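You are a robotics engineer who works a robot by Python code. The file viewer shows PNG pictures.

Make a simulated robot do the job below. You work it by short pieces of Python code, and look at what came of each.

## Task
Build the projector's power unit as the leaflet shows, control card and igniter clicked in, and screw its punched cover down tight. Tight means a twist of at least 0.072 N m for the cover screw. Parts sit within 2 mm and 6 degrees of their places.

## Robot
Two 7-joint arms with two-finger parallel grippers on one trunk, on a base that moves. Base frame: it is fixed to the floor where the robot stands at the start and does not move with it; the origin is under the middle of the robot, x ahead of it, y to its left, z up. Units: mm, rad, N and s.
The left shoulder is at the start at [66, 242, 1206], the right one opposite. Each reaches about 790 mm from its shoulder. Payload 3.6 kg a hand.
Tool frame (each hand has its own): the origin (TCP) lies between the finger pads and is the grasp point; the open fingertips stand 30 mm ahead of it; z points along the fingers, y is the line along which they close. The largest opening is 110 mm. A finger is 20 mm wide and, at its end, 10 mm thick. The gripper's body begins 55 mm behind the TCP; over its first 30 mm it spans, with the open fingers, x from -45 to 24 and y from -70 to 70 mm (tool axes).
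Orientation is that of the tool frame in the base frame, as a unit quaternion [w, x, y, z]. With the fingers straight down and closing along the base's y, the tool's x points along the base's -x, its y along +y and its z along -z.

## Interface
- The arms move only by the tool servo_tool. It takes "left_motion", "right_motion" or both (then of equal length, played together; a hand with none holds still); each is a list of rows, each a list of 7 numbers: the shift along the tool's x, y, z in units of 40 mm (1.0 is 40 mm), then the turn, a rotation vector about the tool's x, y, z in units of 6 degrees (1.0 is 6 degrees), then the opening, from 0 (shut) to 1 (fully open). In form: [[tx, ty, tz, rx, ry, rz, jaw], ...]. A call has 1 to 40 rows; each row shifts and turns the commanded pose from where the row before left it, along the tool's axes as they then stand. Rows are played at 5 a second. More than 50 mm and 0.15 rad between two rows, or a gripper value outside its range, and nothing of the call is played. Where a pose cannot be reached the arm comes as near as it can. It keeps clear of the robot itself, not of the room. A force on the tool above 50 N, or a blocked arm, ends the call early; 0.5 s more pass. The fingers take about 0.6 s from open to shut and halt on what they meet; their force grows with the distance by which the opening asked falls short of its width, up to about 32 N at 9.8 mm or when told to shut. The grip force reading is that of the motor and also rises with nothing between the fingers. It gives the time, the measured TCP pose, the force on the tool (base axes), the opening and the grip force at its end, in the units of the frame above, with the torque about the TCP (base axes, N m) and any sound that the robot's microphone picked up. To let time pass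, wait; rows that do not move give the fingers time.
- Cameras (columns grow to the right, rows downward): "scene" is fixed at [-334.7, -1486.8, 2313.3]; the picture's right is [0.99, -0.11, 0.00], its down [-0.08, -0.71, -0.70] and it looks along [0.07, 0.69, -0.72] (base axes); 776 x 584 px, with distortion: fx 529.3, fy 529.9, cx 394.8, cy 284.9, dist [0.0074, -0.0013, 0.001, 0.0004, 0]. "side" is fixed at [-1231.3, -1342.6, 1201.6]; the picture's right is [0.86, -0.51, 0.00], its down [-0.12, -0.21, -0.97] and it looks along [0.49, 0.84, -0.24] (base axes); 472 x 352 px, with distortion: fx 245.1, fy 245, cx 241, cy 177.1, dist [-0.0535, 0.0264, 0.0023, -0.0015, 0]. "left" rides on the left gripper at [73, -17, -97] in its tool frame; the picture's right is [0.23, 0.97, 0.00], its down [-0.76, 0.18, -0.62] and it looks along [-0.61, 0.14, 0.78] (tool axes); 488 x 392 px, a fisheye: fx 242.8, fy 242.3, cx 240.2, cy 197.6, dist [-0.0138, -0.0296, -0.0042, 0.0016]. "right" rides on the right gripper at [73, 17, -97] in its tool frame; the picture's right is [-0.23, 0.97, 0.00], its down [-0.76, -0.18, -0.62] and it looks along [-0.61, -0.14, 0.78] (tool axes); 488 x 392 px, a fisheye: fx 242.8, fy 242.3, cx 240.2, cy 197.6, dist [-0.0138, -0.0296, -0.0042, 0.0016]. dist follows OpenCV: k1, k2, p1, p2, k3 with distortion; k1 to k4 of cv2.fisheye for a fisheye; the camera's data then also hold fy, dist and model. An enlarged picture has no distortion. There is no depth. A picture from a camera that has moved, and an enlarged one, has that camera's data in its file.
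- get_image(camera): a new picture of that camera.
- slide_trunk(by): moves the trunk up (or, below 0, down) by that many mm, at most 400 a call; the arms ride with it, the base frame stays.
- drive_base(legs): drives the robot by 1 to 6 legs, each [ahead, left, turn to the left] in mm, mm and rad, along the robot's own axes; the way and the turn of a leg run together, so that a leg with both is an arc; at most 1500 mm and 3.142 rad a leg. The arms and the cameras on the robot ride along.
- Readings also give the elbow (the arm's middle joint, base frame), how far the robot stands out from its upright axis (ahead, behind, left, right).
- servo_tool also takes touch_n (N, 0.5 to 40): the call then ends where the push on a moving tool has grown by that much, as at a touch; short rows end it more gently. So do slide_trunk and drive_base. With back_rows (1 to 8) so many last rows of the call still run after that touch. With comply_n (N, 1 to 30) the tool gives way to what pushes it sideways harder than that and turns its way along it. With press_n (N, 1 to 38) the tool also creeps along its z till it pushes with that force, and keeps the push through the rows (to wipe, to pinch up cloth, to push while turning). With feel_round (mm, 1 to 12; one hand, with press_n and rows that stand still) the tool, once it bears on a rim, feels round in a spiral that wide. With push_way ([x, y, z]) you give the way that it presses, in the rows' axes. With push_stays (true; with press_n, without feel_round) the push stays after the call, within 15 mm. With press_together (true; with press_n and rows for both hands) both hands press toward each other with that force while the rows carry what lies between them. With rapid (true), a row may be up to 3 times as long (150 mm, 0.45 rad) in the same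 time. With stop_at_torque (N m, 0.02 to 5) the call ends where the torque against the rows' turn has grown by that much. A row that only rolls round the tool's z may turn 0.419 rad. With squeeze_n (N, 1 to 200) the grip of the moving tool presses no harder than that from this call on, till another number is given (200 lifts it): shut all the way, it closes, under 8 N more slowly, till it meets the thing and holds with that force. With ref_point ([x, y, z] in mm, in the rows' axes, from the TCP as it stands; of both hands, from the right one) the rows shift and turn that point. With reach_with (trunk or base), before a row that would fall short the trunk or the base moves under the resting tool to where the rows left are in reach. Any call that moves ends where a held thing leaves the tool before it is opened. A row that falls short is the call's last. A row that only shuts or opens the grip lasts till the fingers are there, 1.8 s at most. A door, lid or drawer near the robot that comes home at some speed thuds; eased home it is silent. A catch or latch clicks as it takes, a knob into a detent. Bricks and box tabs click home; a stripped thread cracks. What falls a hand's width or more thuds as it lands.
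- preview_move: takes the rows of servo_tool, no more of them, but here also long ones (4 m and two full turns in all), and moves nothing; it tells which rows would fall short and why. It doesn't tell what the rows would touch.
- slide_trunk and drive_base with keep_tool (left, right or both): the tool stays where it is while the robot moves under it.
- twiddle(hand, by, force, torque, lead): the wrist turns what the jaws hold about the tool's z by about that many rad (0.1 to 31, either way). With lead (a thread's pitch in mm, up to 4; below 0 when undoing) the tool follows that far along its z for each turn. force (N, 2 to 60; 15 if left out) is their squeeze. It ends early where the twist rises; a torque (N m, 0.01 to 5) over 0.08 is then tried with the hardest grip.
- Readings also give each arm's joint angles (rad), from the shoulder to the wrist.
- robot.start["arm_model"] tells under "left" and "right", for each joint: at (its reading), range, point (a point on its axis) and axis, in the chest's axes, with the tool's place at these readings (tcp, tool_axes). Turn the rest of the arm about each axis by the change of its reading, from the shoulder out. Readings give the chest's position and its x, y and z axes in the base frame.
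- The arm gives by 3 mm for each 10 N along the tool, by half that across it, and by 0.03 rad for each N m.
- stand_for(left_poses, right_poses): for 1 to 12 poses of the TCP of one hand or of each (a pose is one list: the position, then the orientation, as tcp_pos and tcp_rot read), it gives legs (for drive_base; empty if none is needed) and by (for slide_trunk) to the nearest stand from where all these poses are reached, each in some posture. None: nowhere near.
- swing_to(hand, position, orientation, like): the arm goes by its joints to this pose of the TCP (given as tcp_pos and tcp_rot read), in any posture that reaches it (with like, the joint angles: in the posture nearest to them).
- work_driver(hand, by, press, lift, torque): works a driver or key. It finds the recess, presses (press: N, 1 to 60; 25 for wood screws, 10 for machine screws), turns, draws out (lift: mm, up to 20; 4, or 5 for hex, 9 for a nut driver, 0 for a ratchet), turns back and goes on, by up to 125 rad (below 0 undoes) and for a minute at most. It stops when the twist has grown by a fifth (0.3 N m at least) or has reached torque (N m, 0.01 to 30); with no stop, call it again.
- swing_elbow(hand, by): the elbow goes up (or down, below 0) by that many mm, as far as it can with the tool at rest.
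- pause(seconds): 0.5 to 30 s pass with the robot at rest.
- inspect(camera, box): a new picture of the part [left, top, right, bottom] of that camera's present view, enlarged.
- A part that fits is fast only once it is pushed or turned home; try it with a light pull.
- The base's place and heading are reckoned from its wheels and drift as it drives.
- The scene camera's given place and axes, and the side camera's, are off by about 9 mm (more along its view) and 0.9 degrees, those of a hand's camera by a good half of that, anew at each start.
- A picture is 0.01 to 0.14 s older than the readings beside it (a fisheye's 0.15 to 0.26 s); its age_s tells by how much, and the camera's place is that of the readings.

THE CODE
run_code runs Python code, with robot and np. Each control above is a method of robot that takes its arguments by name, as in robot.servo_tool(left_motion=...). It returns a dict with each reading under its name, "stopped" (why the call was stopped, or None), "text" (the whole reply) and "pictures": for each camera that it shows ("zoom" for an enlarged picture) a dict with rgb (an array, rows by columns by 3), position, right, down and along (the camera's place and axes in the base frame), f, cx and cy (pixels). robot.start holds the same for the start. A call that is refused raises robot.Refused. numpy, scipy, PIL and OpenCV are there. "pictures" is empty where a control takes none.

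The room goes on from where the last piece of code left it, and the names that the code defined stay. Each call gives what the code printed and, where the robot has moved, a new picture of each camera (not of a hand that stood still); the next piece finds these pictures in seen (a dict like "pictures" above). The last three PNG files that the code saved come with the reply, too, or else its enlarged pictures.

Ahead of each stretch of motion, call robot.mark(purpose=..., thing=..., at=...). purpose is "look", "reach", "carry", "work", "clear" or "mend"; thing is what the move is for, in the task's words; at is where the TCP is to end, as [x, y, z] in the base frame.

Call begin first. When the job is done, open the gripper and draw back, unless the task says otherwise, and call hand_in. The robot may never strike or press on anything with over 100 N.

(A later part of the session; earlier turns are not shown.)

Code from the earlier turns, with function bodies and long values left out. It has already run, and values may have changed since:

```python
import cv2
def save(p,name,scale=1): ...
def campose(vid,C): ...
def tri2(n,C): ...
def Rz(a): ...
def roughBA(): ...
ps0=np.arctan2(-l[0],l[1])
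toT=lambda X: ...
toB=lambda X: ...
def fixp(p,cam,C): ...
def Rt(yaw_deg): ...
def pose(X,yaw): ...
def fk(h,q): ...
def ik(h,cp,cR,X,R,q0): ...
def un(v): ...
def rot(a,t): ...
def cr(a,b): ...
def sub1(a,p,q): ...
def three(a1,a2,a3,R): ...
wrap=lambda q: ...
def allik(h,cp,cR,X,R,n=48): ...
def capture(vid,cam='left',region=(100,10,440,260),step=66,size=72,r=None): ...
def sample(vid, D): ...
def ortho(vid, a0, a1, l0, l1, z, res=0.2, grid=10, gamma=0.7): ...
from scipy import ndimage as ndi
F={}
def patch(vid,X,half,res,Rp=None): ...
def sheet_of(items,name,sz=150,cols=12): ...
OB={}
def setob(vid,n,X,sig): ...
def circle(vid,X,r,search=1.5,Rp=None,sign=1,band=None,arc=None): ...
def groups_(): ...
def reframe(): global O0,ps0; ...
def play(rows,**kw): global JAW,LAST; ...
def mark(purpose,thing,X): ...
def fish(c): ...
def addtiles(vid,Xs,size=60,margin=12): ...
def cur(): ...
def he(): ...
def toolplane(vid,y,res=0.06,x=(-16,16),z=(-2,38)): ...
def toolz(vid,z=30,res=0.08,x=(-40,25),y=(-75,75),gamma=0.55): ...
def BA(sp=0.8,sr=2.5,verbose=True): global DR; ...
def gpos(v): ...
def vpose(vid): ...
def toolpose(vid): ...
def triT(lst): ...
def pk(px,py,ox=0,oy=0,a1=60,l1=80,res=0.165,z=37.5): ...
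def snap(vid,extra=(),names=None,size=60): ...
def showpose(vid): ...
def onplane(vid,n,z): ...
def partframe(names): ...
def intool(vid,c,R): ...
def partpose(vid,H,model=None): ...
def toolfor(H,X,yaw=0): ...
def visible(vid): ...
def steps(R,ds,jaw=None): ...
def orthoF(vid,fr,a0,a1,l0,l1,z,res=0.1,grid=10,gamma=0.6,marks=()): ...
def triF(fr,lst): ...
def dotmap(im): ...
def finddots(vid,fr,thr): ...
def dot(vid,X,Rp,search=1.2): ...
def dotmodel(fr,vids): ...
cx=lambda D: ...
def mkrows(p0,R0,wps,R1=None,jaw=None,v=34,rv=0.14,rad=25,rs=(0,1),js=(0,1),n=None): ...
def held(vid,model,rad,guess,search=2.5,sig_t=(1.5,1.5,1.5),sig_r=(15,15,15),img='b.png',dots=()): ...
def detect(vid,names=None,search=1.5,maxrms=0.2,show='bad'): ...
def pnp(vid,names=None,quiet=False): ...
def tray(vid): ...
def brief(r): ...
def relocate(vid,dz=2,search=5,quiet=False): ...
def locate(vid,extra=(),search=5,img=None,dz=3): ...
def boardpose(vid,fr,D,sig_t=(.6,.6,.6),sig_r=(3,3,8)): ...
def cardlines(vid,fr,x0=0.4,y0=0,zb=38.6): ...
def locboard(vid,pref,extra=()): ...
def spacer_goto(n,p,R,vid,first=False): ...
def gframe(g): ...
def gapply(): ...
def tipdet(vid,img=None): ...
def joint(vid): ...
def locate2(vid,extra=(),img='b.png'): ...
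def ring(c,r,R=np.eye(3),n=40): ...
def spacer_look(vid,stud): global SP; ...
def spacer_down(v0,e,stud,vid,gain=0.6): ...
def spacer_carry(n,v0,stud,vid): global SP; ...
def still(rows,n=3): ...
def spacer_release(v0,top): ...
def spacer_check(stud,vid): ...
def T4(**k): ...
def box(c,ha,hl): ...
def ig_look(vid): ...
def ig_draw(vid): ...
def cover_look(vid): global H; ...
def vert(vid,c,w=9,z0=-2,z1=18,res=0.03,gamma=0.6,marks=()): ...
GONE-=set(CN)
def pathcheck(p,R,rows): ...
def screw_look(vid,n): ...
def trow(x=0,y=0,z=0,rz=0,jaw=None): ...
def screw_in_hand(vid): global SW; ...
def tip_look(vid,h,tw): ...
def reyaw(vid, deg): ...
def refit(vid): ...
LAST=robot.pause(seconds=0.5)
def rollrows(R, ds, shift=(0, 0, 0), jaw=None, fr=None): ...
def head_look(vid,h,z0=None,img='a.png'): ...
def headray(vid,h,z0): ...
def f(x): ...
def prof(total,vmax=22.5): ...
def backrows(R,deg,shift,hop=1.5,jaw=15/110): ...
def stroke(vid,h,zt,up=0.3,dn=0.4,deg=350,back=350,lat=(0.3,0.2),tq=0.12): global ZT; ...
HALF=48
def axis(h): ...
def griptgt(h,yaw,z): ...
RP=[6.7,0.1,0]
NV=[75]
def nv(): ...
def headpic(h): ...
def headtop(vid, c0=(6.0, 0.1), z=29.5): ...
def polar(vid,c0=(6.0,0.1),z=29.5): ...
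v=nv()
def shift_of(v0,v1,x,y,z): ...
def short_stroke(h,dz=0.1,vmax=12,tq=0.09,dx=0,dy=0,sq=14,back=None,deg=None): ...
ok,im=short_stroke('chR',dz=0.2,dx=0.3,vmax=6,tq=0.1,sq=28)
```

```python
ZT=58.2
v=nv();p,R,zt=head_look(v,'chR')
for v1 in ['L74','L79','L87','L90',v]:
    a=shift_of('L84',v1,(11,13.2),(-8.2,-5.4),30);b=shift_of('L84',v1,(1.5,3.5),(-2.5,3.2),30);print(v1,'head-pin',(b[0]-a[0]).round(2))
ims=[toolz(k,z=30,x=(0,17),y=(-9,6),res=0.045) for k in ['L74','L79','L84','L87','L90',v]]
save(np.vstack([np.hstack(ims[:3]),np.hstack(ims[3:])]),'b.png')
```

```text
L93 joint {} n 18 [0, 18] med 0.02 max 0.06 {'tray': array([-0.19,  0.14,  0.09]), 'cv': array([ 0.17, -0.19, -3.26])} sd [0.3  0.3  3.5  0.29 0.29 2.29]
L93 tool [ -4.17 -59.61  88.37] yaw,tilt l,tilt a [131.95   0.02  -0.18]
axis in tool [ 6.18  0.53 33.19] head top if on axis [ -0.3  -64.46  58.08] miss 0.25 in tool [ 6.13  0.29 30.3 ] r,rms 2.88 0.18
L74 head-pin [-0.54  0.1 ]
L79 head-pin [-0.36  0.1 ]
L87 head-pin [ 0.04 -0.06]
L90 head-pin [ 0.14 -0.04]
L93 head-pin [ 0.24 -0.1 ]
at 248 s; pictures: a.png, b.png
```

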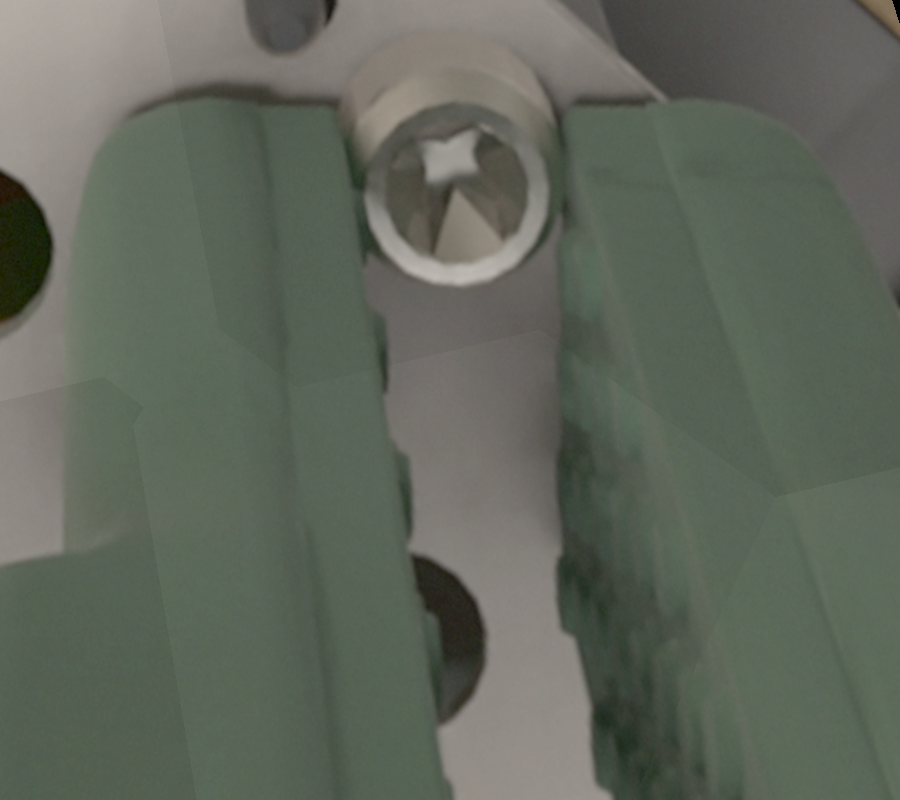

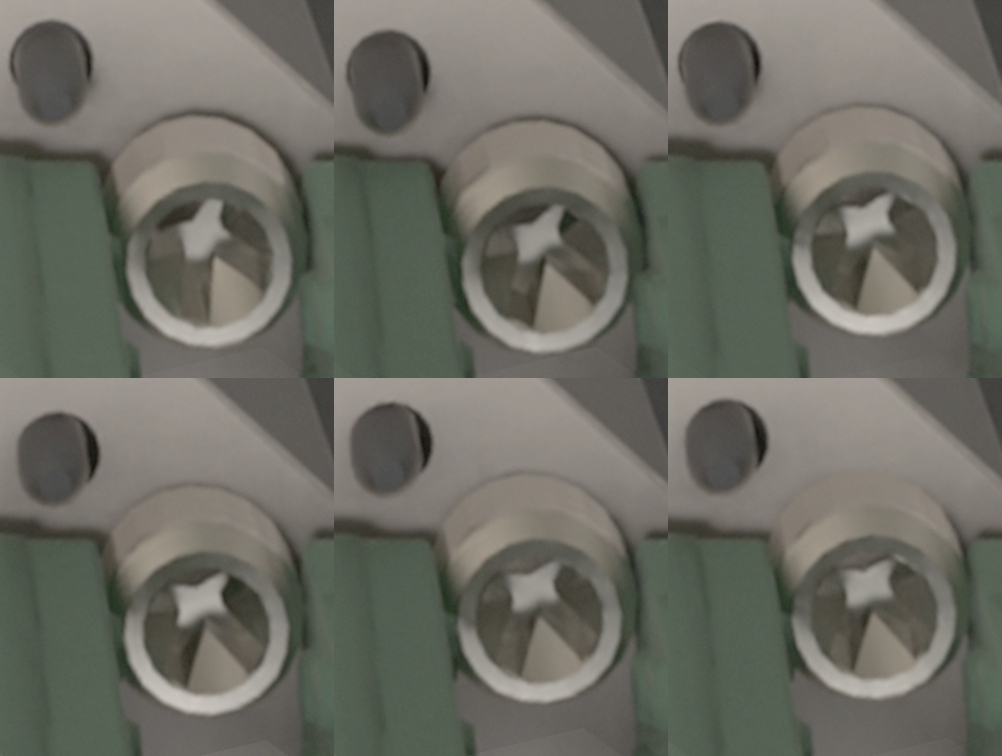

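```python
ok,im=short_stroke('chR',dz=0.3,dx=0.4,vmax=4,tq=0.1,sq=28)
save(np.hstack(im),'b.png',2)
print(LAST['text'][:400])
```

```text
t 251.1 T [ -4.4 -69.1  87.3] yaw,tilt [-132.13    0.      0.04] F [-1.4  0.4  1.7] M [0.03, 0.01, 0.01] gap 7.5 26.3 q [1.958, 0.52, -1.723, 2.229, 2.159, -1.719, -0.087] chest 1105.1 stopped None []
t 257.6 T [ -4.8 -60.3  85.4] yaw,tilt [131.96   0.01  -0.18] F [2.6 1.1 1.9] M [0.02, -0.02, 0.06] gap 7.3 27.5 q [1.696, 0.562, -1.457, 2.253, 2.225, -2.053, -1.606] chest 1104.9 stopped None []
[2.42, 1.56, 2.03]
time: 257.6
left_tcp_pos: [553.4, -342.7, 910.7]
left_tcp_rot: [0.001, 0.873, -0.487, 0.001]
left_force: [2.8, 0.6, 1.9]
left_mean force: [2.42, 1.56, 2.03]
left_wrist_torque: [0.02, -0.02, 0.06]
left_finger_gap: 7.3
left_gripper_force: 27.5
left_joint angles: [1.696, 0.562, -1.457, 2.253, 2.225, -2.053, -1.606]
left_elbow: [606.5, -58.1, 1074.2]
right_tcp_pos: [293.9, -956.6, 992.7]
right_tcp_rot
at 258 s; pictures: scene, side, b.png
```

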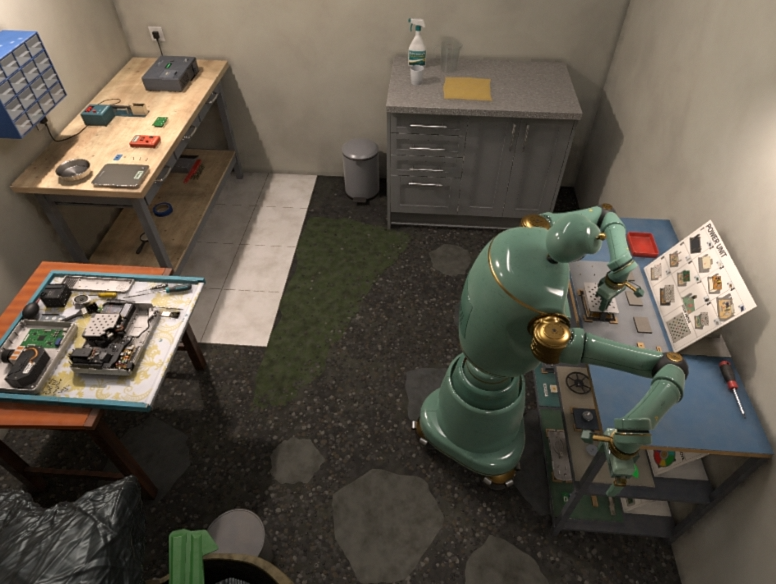

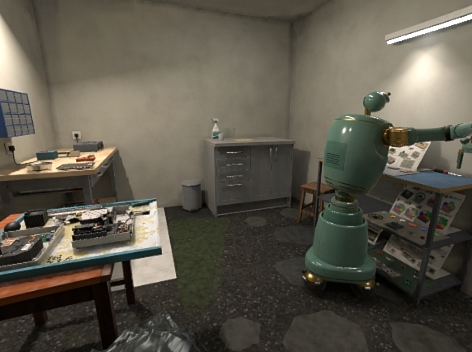

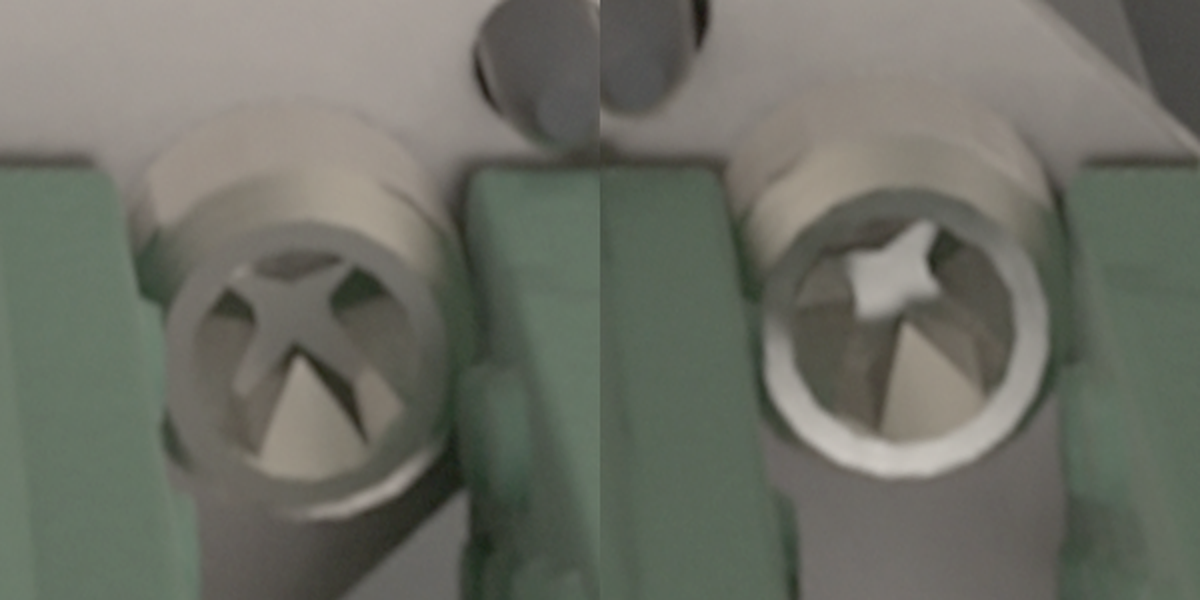

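```python
def twist(n=4,xs=None):
    global LAST
    xs=RP[0] if xs is None else xs;Ms=[LAST['left_wrist_torque'][2]];Fs=[]
    for i in range(n):
        LAST=robot.pause(seconds=0.5);Ms.append(LAST['left_wrist_torque'][2]);Fs.append(LAST['left_mean force'])
    p,R=cur();Fm=np.mean(Fs,0);corr=np.cross(R@[xs/1000,0,0],Fm)[2]
    print('Mz',Ms,'mean',round(np.mean(Ms),3),'about screw',round(np.mean(Ms)-corr,3),'F',Fm.round(1));return np.mean(Ms)-corr
twist(3,5.5)
v=nv();p,R,zt=head_look(v,'chR')
a=shift_of('L84',v,(11,13.2),(-8.2,-5.4),30);b=shift_of('L84',v,(1.5,3.5),(-2.5,3.2),30);print(v,'head-pin',(b[0]-a[0]).round(2))
save(np.vstack([polar(k,(5,0.1)) for k in ['L92','L94','L95',v]]),'b.png')
```

```text
Mz [0.06, 0.02, 0.03, 0.03] mean 0.035 about screw 0.021 F [2.3 0.9 1.6]
L96 joint {} n 18 [0, 18] med 0.02 max 0.04 {'tray': array([-0.19,  0.14,  0.09]), 'cv': array([ 0.12, -0.26, -3.75])} sd [0.3  0.3  3.5  0.3  0.3  2.31]
L96 tool [ -4.17 -59.94  88.08] yaw,tilt l,tilt a [131.96  -0.01  -0.23]
axis in tool [ 5.91  0.41 32.9 ] head top if on axis [ -0.38 -64.54  58.42] miss 0.25 in tool [ 5.86  0.18 29.68] r,rms 2.89 0.13
L96 head-pin [ 0.32 -0.06]
at 259 s; pictures: scene, side, a.png, b.png
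```

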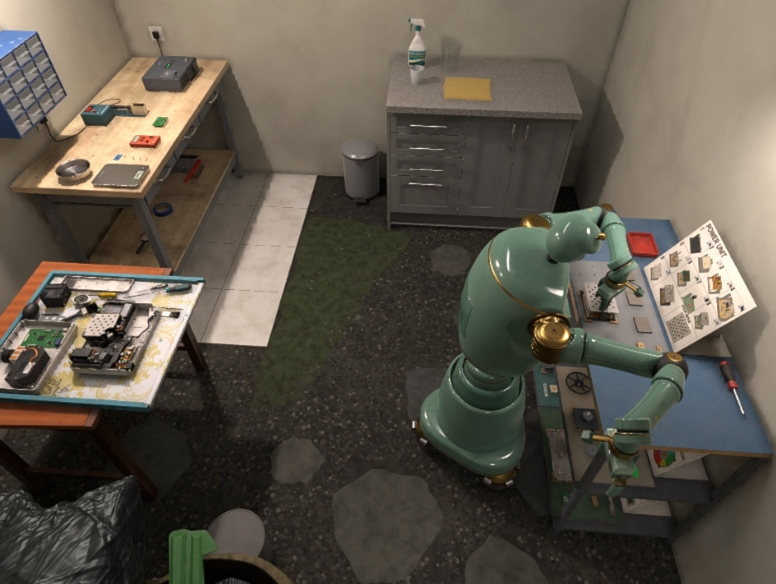

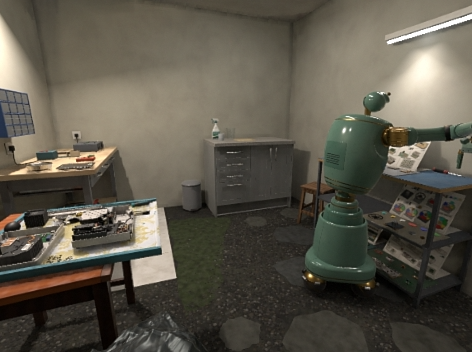

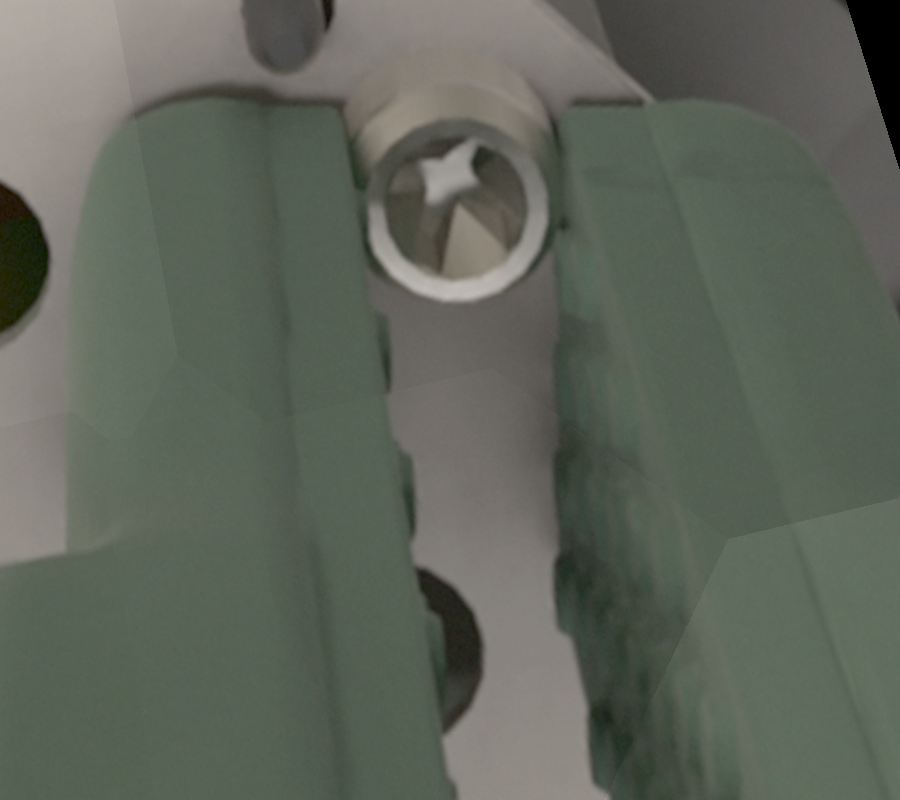

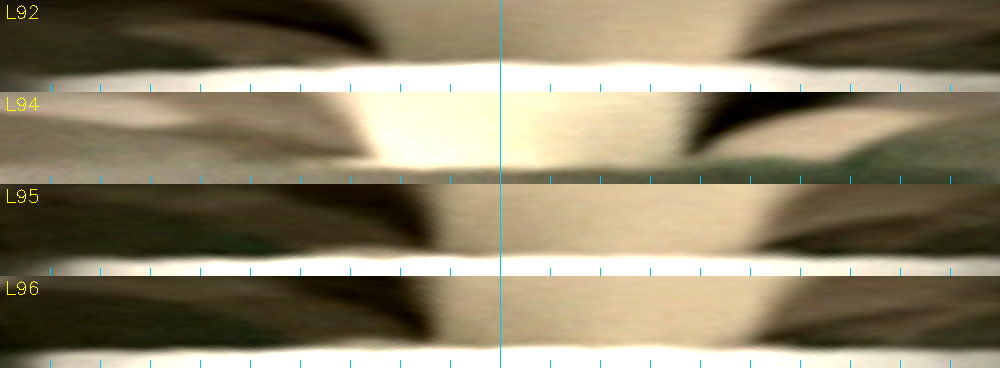

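```python
ok,im=short_stroke('chR',dz=0.0,dx=-0.15,vmax=5,tq=0.11,sq=200)
save(np.hstack(im),'a.png',2)
save(np.vstack([polar(k,(5.5,0.1)) for k in ['L96','L97','L98']]),'b.png')
```

```text
t 262.5 T [ -5.5 -69.4  87.5] yaw,tilt [-131.62   -0.09    0.17] F [1.5 1.4 0.7] M [0.05, -0.01, 0.03] gap 7.3 31.9 q [1.963, 0.515, -1.726, 2.231, 2.157, -1.714, -0.077] chest 1105.3 stopped None []
t 268.8 T [ -7.  -60.7  86.2] yaw,tilt [147.59  -0.02  -0.15] F [ 0.8 -0.5  1.1] M [-0.02, -0.04, -0.04] gap 7.2 32.4 q [1.744, 0.56, -1.508, 2.253, 2.204, -1.986, -1.365] chest 1105.7 stopped stopped in row 19 (left hand): the torque grew by the amount asked; the commanded pose is now the measured one []
None
at 269 s; pictures: scene, left, side, a.png, b.png
```

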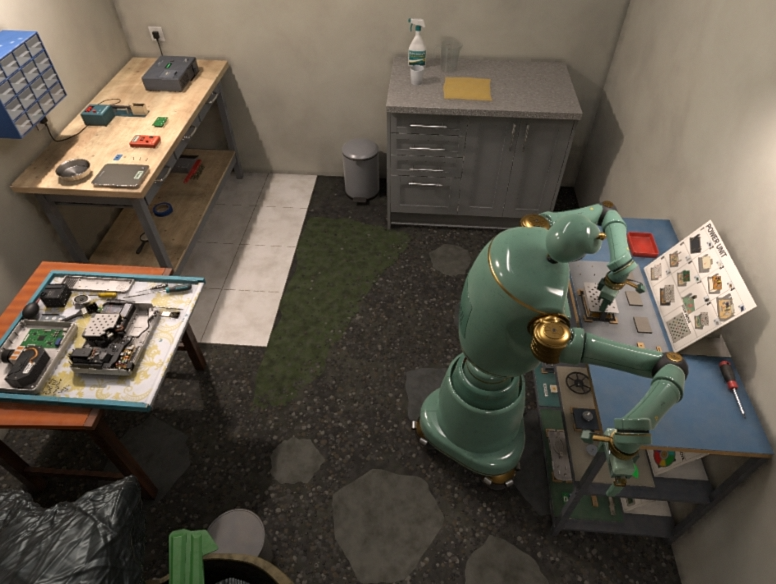

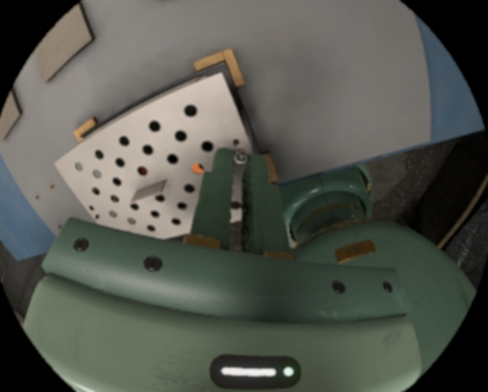

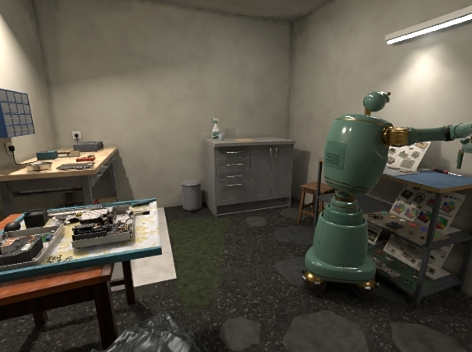

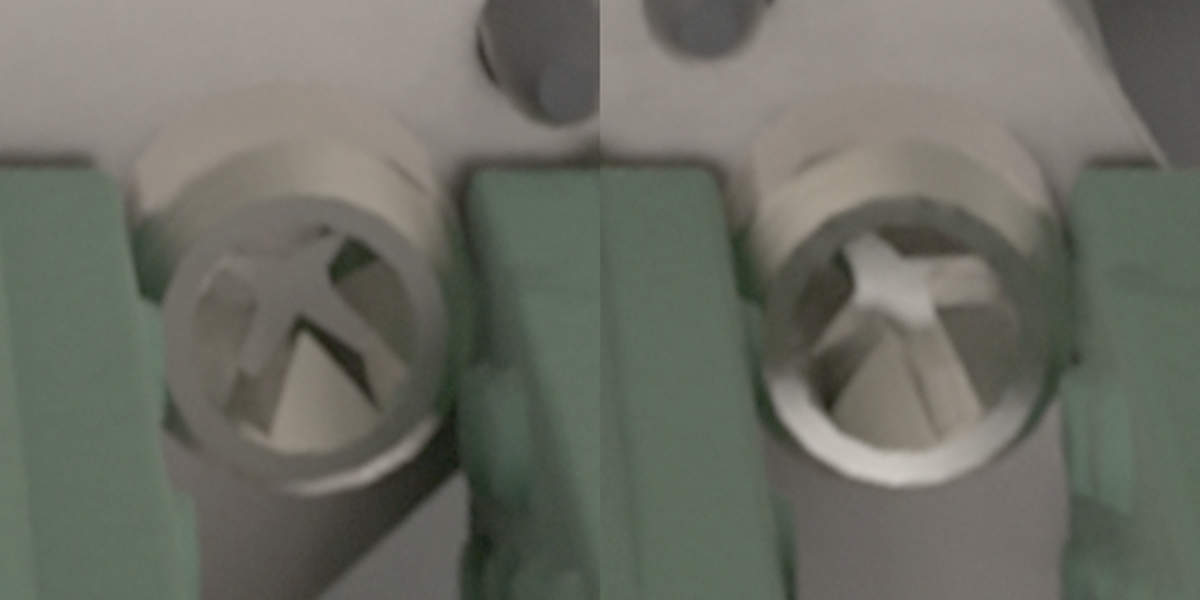

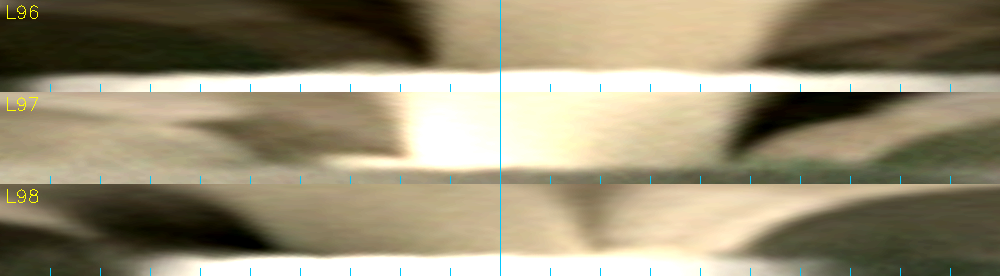

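```python
twist(2,5.5)
v=nv();p,R,zt=head_look(v,'chR')
save(np.vstack([polar(k,(5.5,0.1)) for k in ['L97','L98',v]]),'b.png')
```

```text
Mz [-0.04, -0.02, 0.0] mean -0.02 about screw -0.022 F [ 1.  -0.5  1.3]
L99 joint {} n 24 [0, 24] med 0.02 max 0.05 {'tray': array([-0.19,  0.14,  0.09]), 'cv': array([ 0.07, -0.29, -3.74])} sd [0.3  0.3  3.5  0.3  0.29 2.3 ]
L99 tool [ -5.18 -61.32  88.  ] yaw,tilt l,tilt a [147.64   0.02  -0.15]
axis in tool [ 5.69  0.37 32.81] head top if on axis [ -0.55 -64.7   57.59] miss 0.07 in tool [ 5.68  0.3  30.42] r,rms 3.24 0.24
at 270 s; pictures: scene, side, a.png, b.png
```

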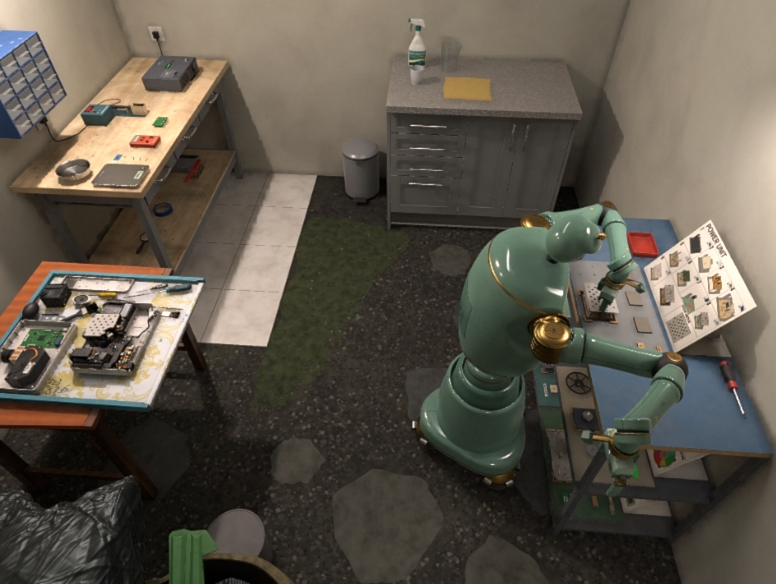

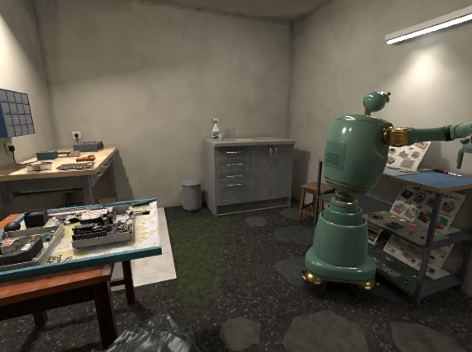

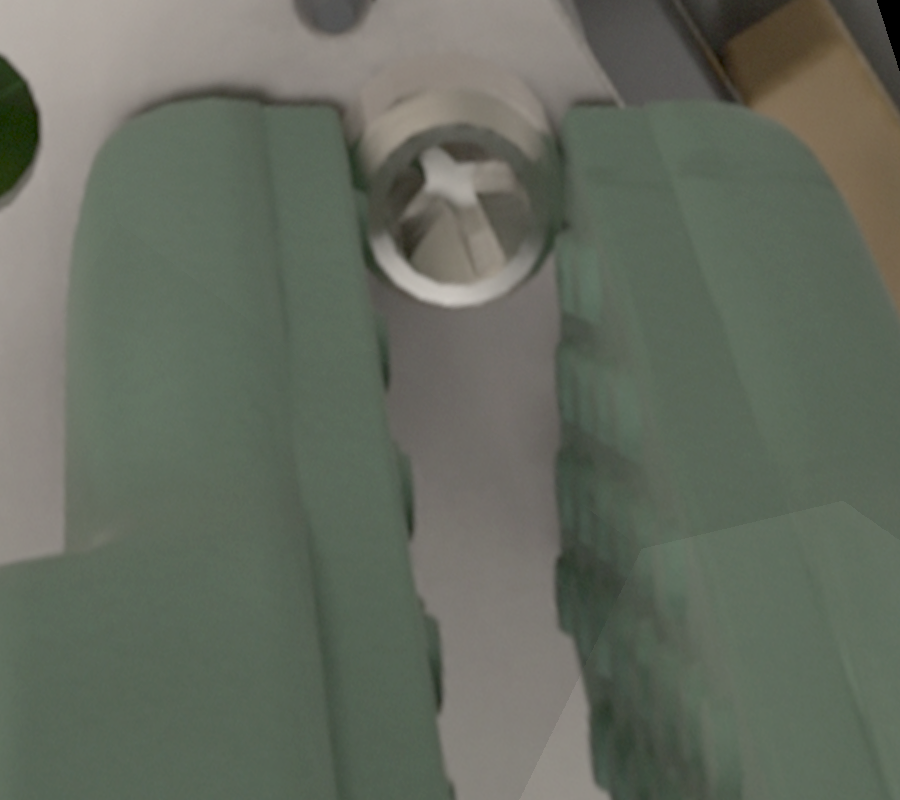

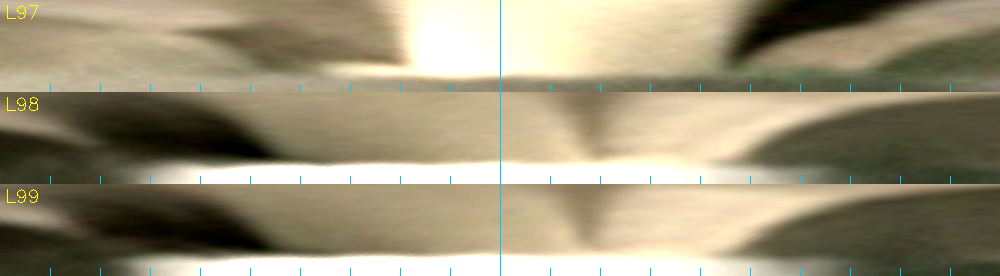

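```python
def tight_stroke(h,back,deg,vmax,tq,dz=0,dx=0,dy=0):
    ds=prof(-back,20);j=13/110
    play([trow(jaw=j)]+[trow(rz=d,z=dz/len(ds),jaw=j) for d in ds]+[trow(x=dx,y=dy,jaw=j)]+[trow(jaw=0)]*3,ref_point=RP,squeeze_n=200)
    print(LAST.get('left_mean force'));v0='L%d'%NV[0];i0=headpic(h)
    play([trow(rz=d) for d in prof(deg,vmax)],ref_point=RP,stop_at_torque=tq)
    twist(1,5.8);v=nv();head_look(v,h)
    save(np.vstack([polar(k,(5.7,0.1)) for k in [v0,v]]),'b.png')
tight_stroke('chR',76,86,11,0.16,dz=0.35,dx=-0.2)
```

```text
t 273.5 T [ -5.3 -68.8  86.2] yaw,tilt [-136.75   -0.13   -0.17] F [ 2.1 -2.9  3.4] M [-0.05, 0.01, 0.04] gap 7.2 32.0 q [1.962, 0.522, -1.73, 2.234, 2.15, -1.709, -0.168] chest 1105.7 stopped None []
[-0.72, -0.59, 0.89]
t 277.2 T [ -5.8 -58.5  85.9] yaw,tilt [137.63   0.31  -0.42] F [-1.3  0.2  4.1] M [0.05, -0.05, 0.06] gap 7.5 31.8 q [1.726, 0.565, -1.485, 2.251, 2.218, -2.011, -1.534] chest 1104.7 stopped None []
Mz [0.06, 0.04] mean 0.05 about screw 0.051 F [-1.2  1.2  4.1]
L101 joint {} n 19 [0, 19] med 0.02 max 0.05 {'tray': array([-0.19,  0.14,  0.09]), 'cv': array([ 0.02, -0.29, -4.3 ])} sd [0.3  0.3  3.5  0.3  0.29 2.33]
L101 tool [ -4.74 -60.1   88.09] yaw,tilt l,tilt a [137.51   0.29  -0.4 ]
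axis in tool [ 6.13  0.41 32.9 ] head top if on axis [ -0.59 -64.64  57.65] miss 0.15 in tool [ 6.09  0.28 30.45] r,rms 3.18 0.25
at 278 s; pictures: scene, left, side, a.png, b.png
```

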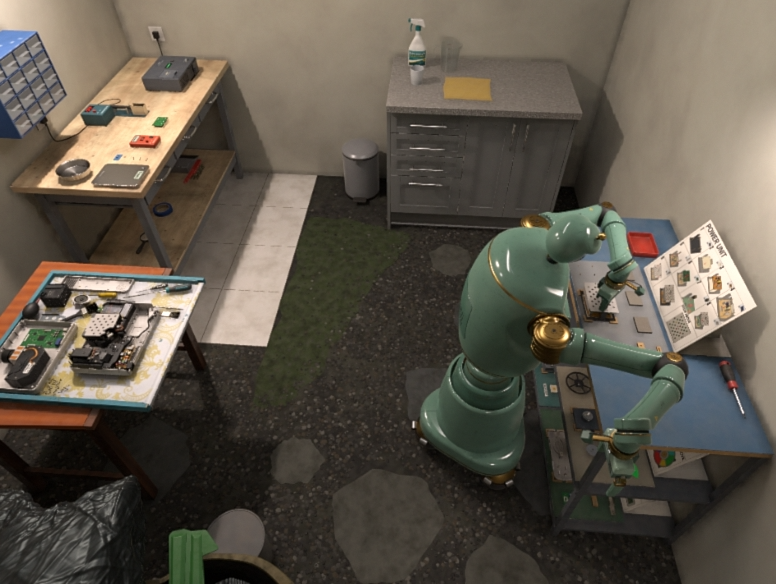

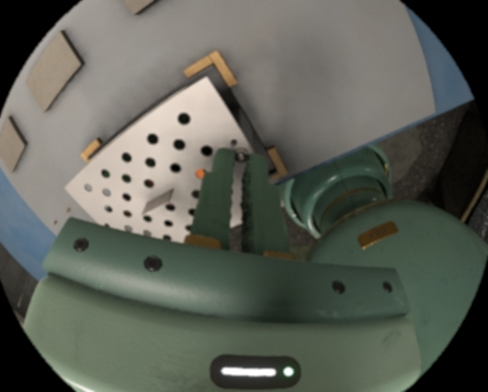

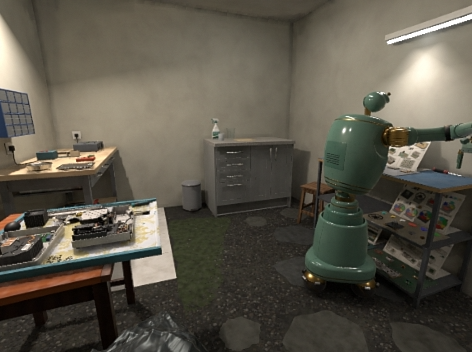

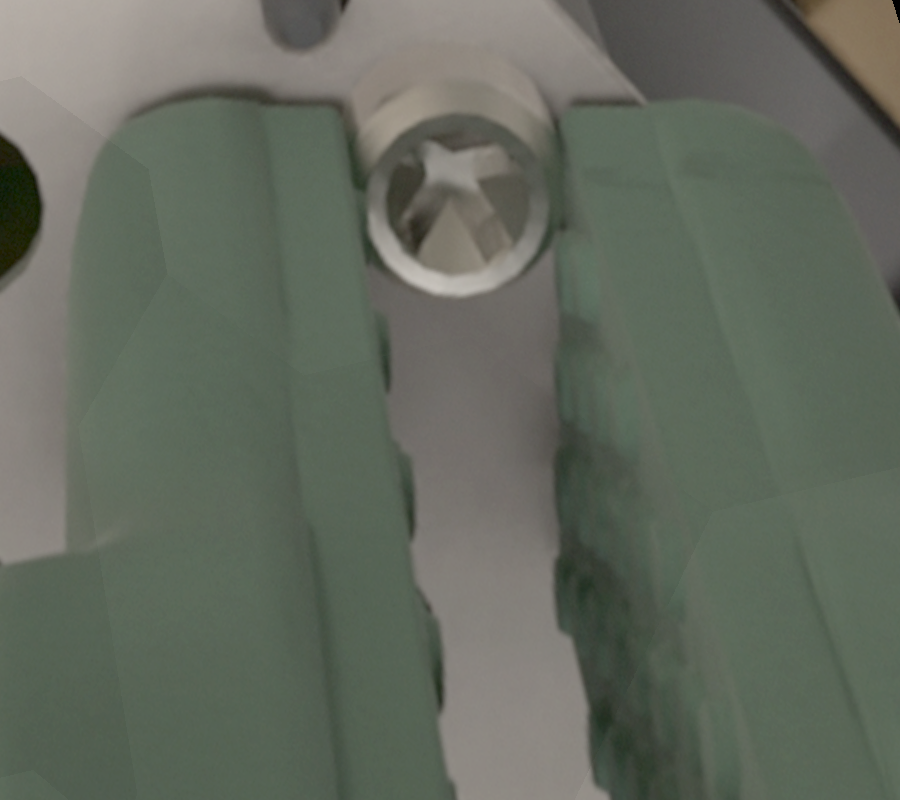

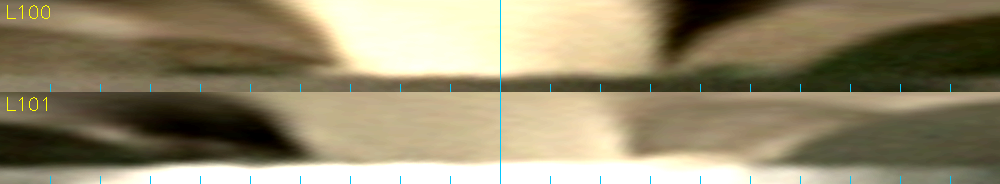

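```python
for th_ in (0.025,0.04,0.06):
    play([trow(rz=0.01)]*15,stop_at_torque=th_)
    if LAST['stopped'] is None: break
```

```text
t 280.7 T [ -5.8 -58.5  85.9] yaw,tilt [137.51   0.3   -0.5 ] F [ 1.8 -0.1  2.3] M [0.01, -0.06, 0.0] gap 7.6 32.7 q [1.728, 0.567, -1.485, 2.253, 2.218, -2.009, -1.534] chest 1105.5 stopped None []
at 281 s; pictures: scene, side
```

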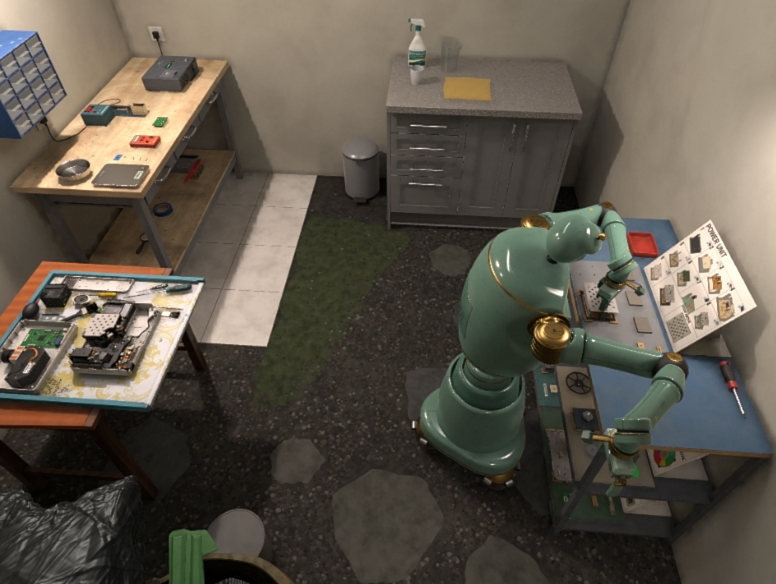

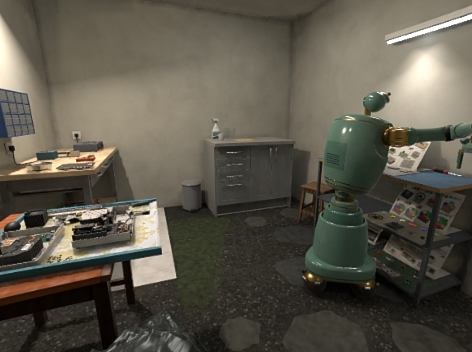

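```python
play([trow(jaw=14/110)]*3)
print(LAST.get('left_mean force'))
for th_ in (0.025,0.04,0.06):
    play([trow(rz=-0.1)]*12,stop_at_torque=th_,ref_point=RP)
    if LAST['stopped'] is None: break
v=nv();p,R,zt=head_look(v,'chR')
save(np.vstack([polar(k,(5.7,0.1)) for k in ['L101',v]]),'b.png')
```

```text
t 281.7 T [ -5.9 -58.8  85.9] yaw,tilt [136.96   0.36  -0.4 ] F [-0.   0.2  0.8] M [0.04, 0.03, 0.05] gap 14.5 0.0 q [1.726, 0.565, -1.484, 2.253, 2.218, -2.011, -1.543] chest 1105.5 stopped None []
[0.2, 0.04, 0.41]
t 284.2 T [ -5.6 -59.1  86.5] yaw,tilt [138.39   0.28  -0.43] F [ 0.5  0.1 -0.6] M [-0.02, 0.0, -0.02] gap 14.5 0.0 q [1.728, 0.567, -1.489, 2.251, 2.217, -2.004, -1.522] chest 1105.5 stopped None []
L102 joint {} n 17 [0, 17] med 0.02 max 0.05 {'tray': array([-0.19,  0.14,  0.09]), 'cv': array([-0.05, -0.28, -0.56])} sd [0.3  0.3  3.5  0.3  0.29 3.  ]
L102 tool [ -3.95 -59.97  87.66] yaw,tilt l,tilt a [138.23   0.36  -0.38]
axis in tool [ 5.78  0.97 32.47] head top if on axis [ -0.39 -64.57  58.44] miss 0.21 in tool [ 5.73  0.8  29.23] r,rms 2.86 0.05
at 284 s; pictures: scene, left, side, a.png, b.png
```

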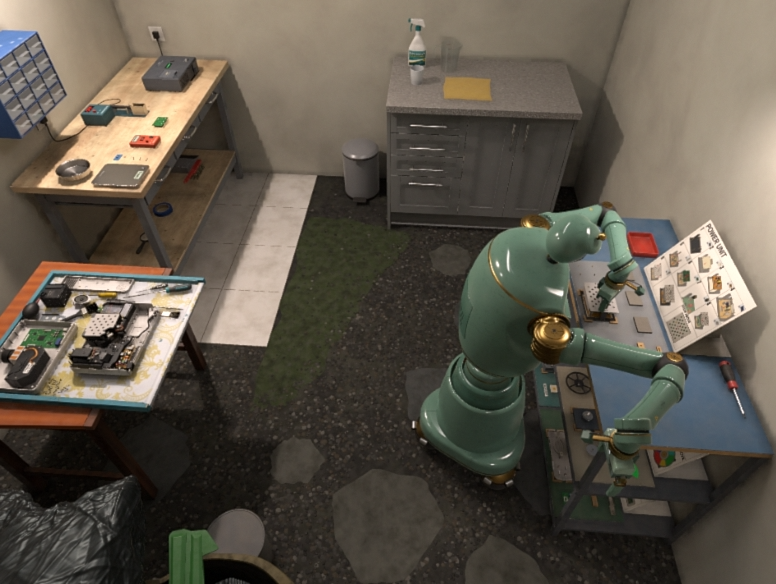

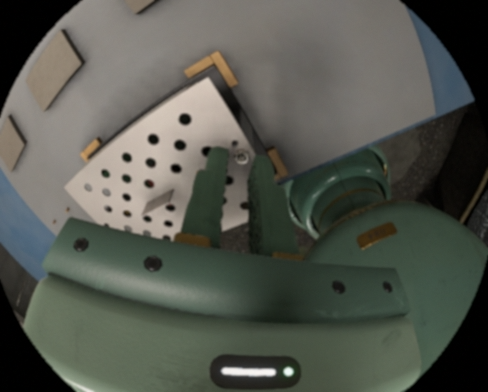

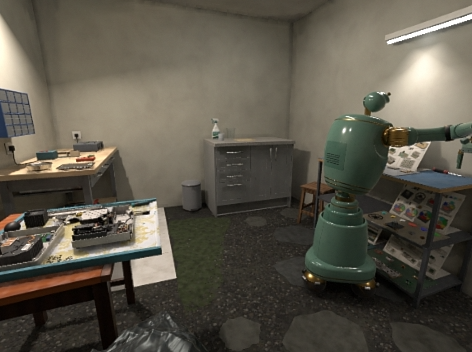

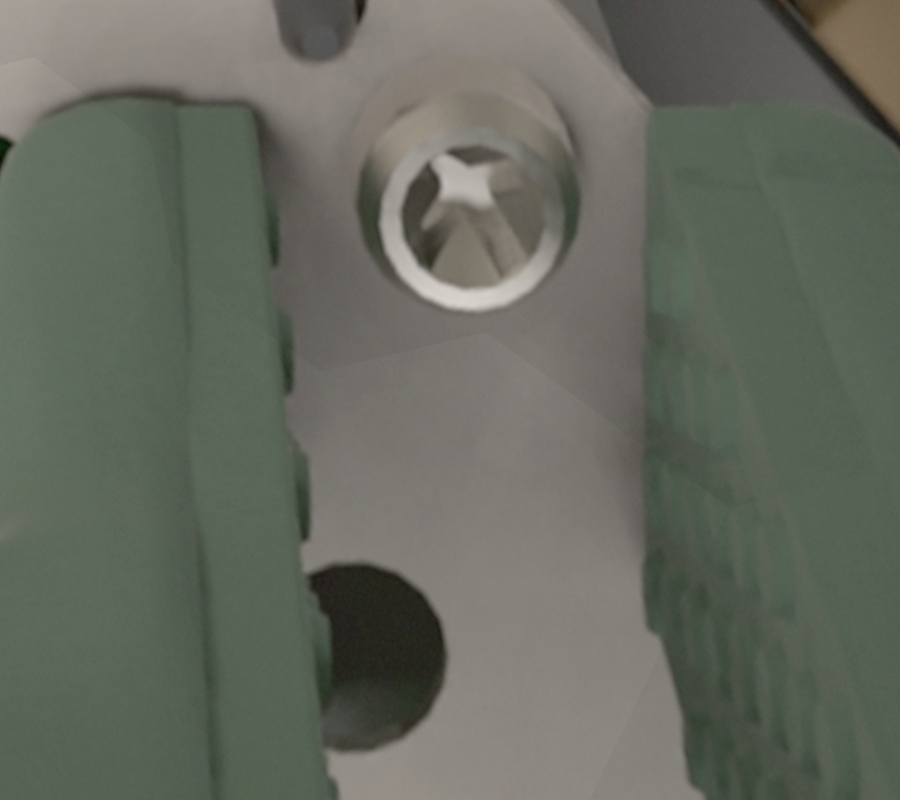

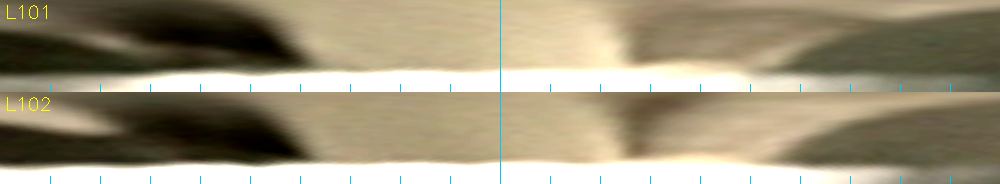

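```python
p,R=cur()
tg=np.array([116.9,-211.4+0.7,51.0])
mark('reach','second cover screw',toB([116.7,-211.4,42.6]))
rows=mkrows(p,R,[toB([-4,-60,112]),toB([100,-190,108]),toB([tg[0],tg[1],75]),toB(tg)],[0,0,np.radians(221.7)],jaw=19/110,v=30,rad=[14,25,12],rs=(0.025,0.78),js=(0.1,0.6))
print(len(rows),robot.preview_move(left_motion=rows)['text'])
play(still(rows))
d=screw_look(nv(),'scB')
```

```text
33 every row is in reach
t 291.5 T [ 115.9 -211.2   48.2] yaw,tilt [ 0.21 -0.05  0.81] F [0.  0.3 0.6] M [0.01, -0.02, -0.02] gap 17.8 0.1 q [2.087, -0.089, -2.086, 1.377, 2.368, -1.342, 1.677] chest 1107.4 stopped None []
L103 {'scB': 0.0} n 1 med 0.0 max 0.0 dev [-0.7 -0.1  1.6  0.   0.   0. ] tip sd [0.93 0.1  1.63]
L103 tool [ 115.5  -210.8    50.64] yaw,tilt l,tilt a [ 0.21 -0.05  0.81]
screw top in tool [-1.163 -1.118 36.525]
at 292 s; pictures: scene, left, side, a.png
```

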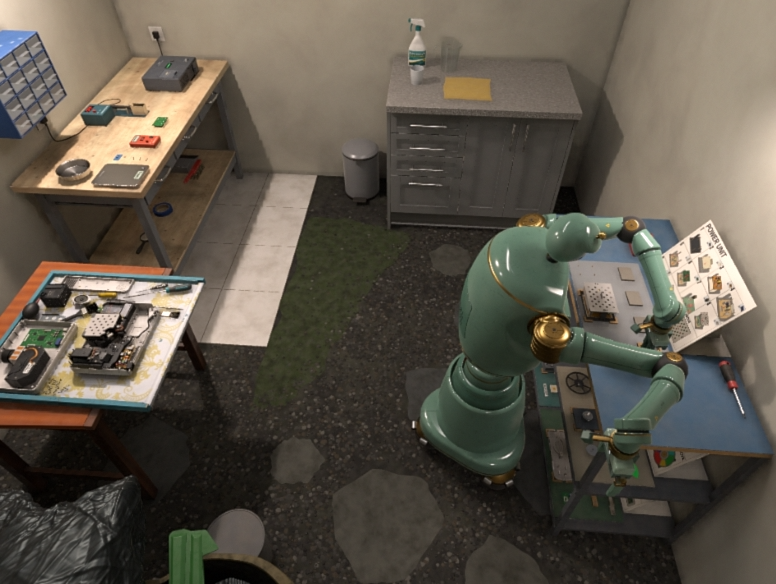

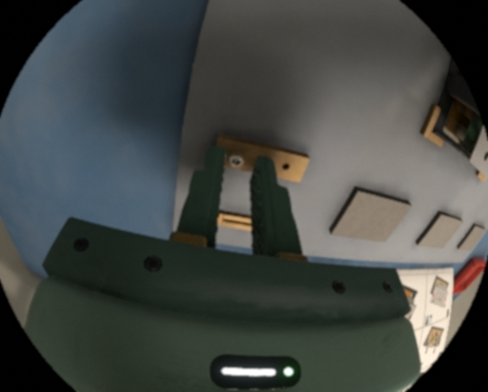

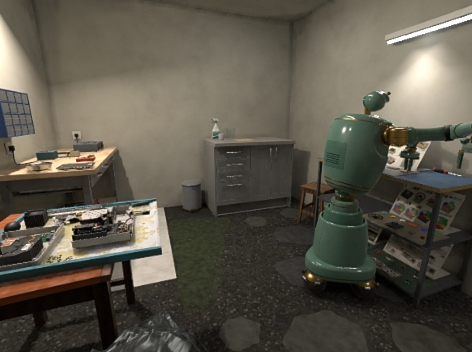

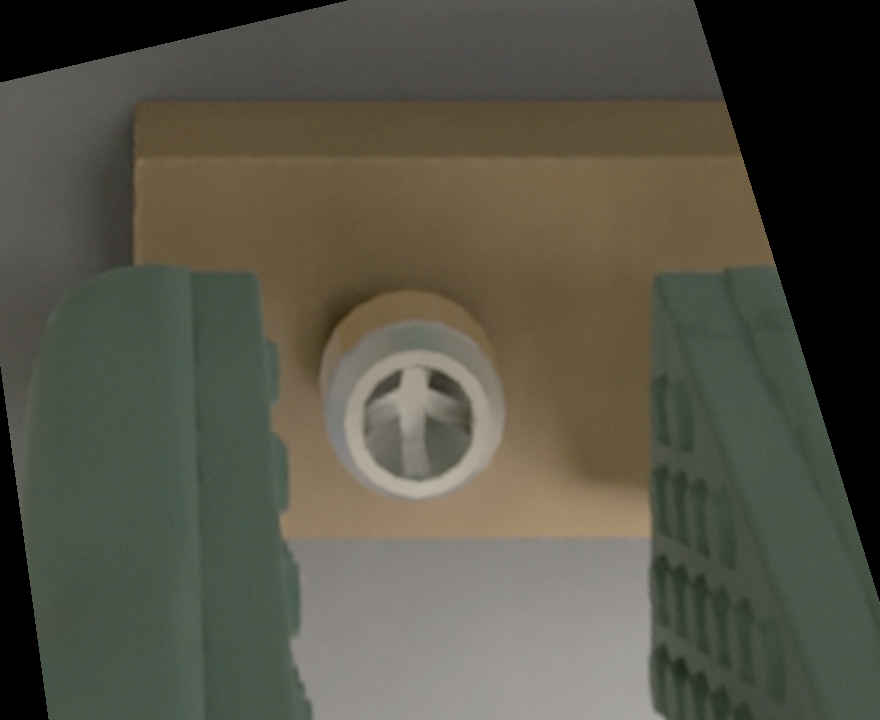

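```python
c=circle('L56',toB([116.71,-177.48,7]),2.6,3);o,_=vpose('L56');H=toB([116.71,-177.48,0]);dd=c['X']-o;s=(H-o)[:2]@dd[:2]/(dd[:2]@dd[:2]);Y=o+s*dd;print(toT(Y),c['r'],c['rms'])
F['bhA']=[toB([116.71,-177.48,toT(Y)[2]]),float(c['r'])]+list(F['scB'][2:])
addtiles('L103',[F['bhA'][0]]);detect('L103',['bhA','scB'],search=2);pnp('L103');detect('L103',['bhA','scB'],search=1);pnp('L103')
p,R=showpose('L103');print(R.T@(F['scB'][0]-p),circle('L103',F['scB'][0],2.8,1)['r'])
for v in ['L53','L54','L55']:
    showpose(v);print([round(circle(v,F[k][0],2.8,1)['r'],3) for k in ('scA','scB') if circle(v,F[k][0],2.8,1)])
```

```text
[ 116.716 -177.51     8.185] 2.6009706504977586 0.016567470939493244
L103 {'bhA': 0.03, 'scB': 0.09} n 2 med 0.06 max 0.09 dev [-0.6 -0.3  1.7 -0.7 -0.4 11. ] tip sd [0.29 0.1  0.48]
L103 {'bhA': 0.03, 'scB': 0.09} n 2 med 0.06 max 0.09 dev [-0.6 -0.3  1.7 -0.7 -0.4 11. ] tip sd [0.3  0.1  0.49]
L103 tool [ 115.57 -211.02   50.76] yaw,tilt l,tilt a [-0.3  -0.01  1.18]
[-1.13  -1.122 36.649] 2.8658272845641624
L53 tool [-0.1   0.76 89.88] yaw,tilt l,tilt a [-90.14   0.06  -0.24]
[]
L54 tool [ 114.58 -179.02   42.16] yaw,tilt l,tilt a [ 0.17 -0.2  -0.07]
[np.float64(2.851), np.float64(2.854)]
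L55 tool [ 115.93 -177.12   40.52] yaw,tilt l,tilt a [ 0.16 -0.15 -0.12]
[np.float64(2.851), np.float64(2.855)]
at 292 s; pictures: 2443_zoom.png
```

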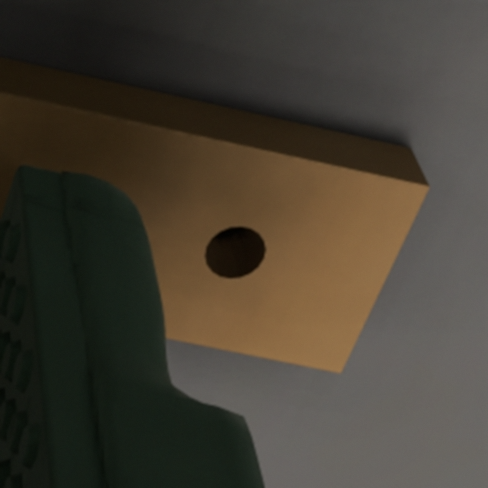

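```python
GONE.add('bhA');OB.pop(('L103','bhA'),None);pnp('L103',quiet=True)
p,R=toolpose('L103');pt=F['scB'][0]-Rt(0)@[0.15,0.1,28.6];dl=pt-p;dl[:2]*=0.7
print(Rz(ps0).T@dl)
play(still(mkrows(p,R,[p+dl],Rt(0),jaw=16/110,n=4)))
d=screw_look(nv(),'scB')
```

```text
[ 0.945 -0.486 -7.936]
t 293.2 T [ 117.8 -211.4   41.6] yaw,tilt [-0.04 -0.01  0.09] F [-0.4  0.4  0.6] M [-0.03, -0.04, 0.0] gap 17.8 0.0 q [2.068, -0.086, -2.086, 1.375, 2.349, -1.325, 1.665] chest 1107.4 stopped None []
L104 {'scB': 0.0} n 1 med 0.0 max 0.0 dev [-0.8 -0.3  1.3  0.   0.   0. ] tip sd [0.96 0.07 1.62]
L104 tool [ 116.93 -211.57   43.52] yaw,tilt l,tilt a [-0.04 -0.01  0.09]
screw top in tool [ 0.239  0.136 29.416]
at 293 s; pictures: scene, left, side, a.png
```

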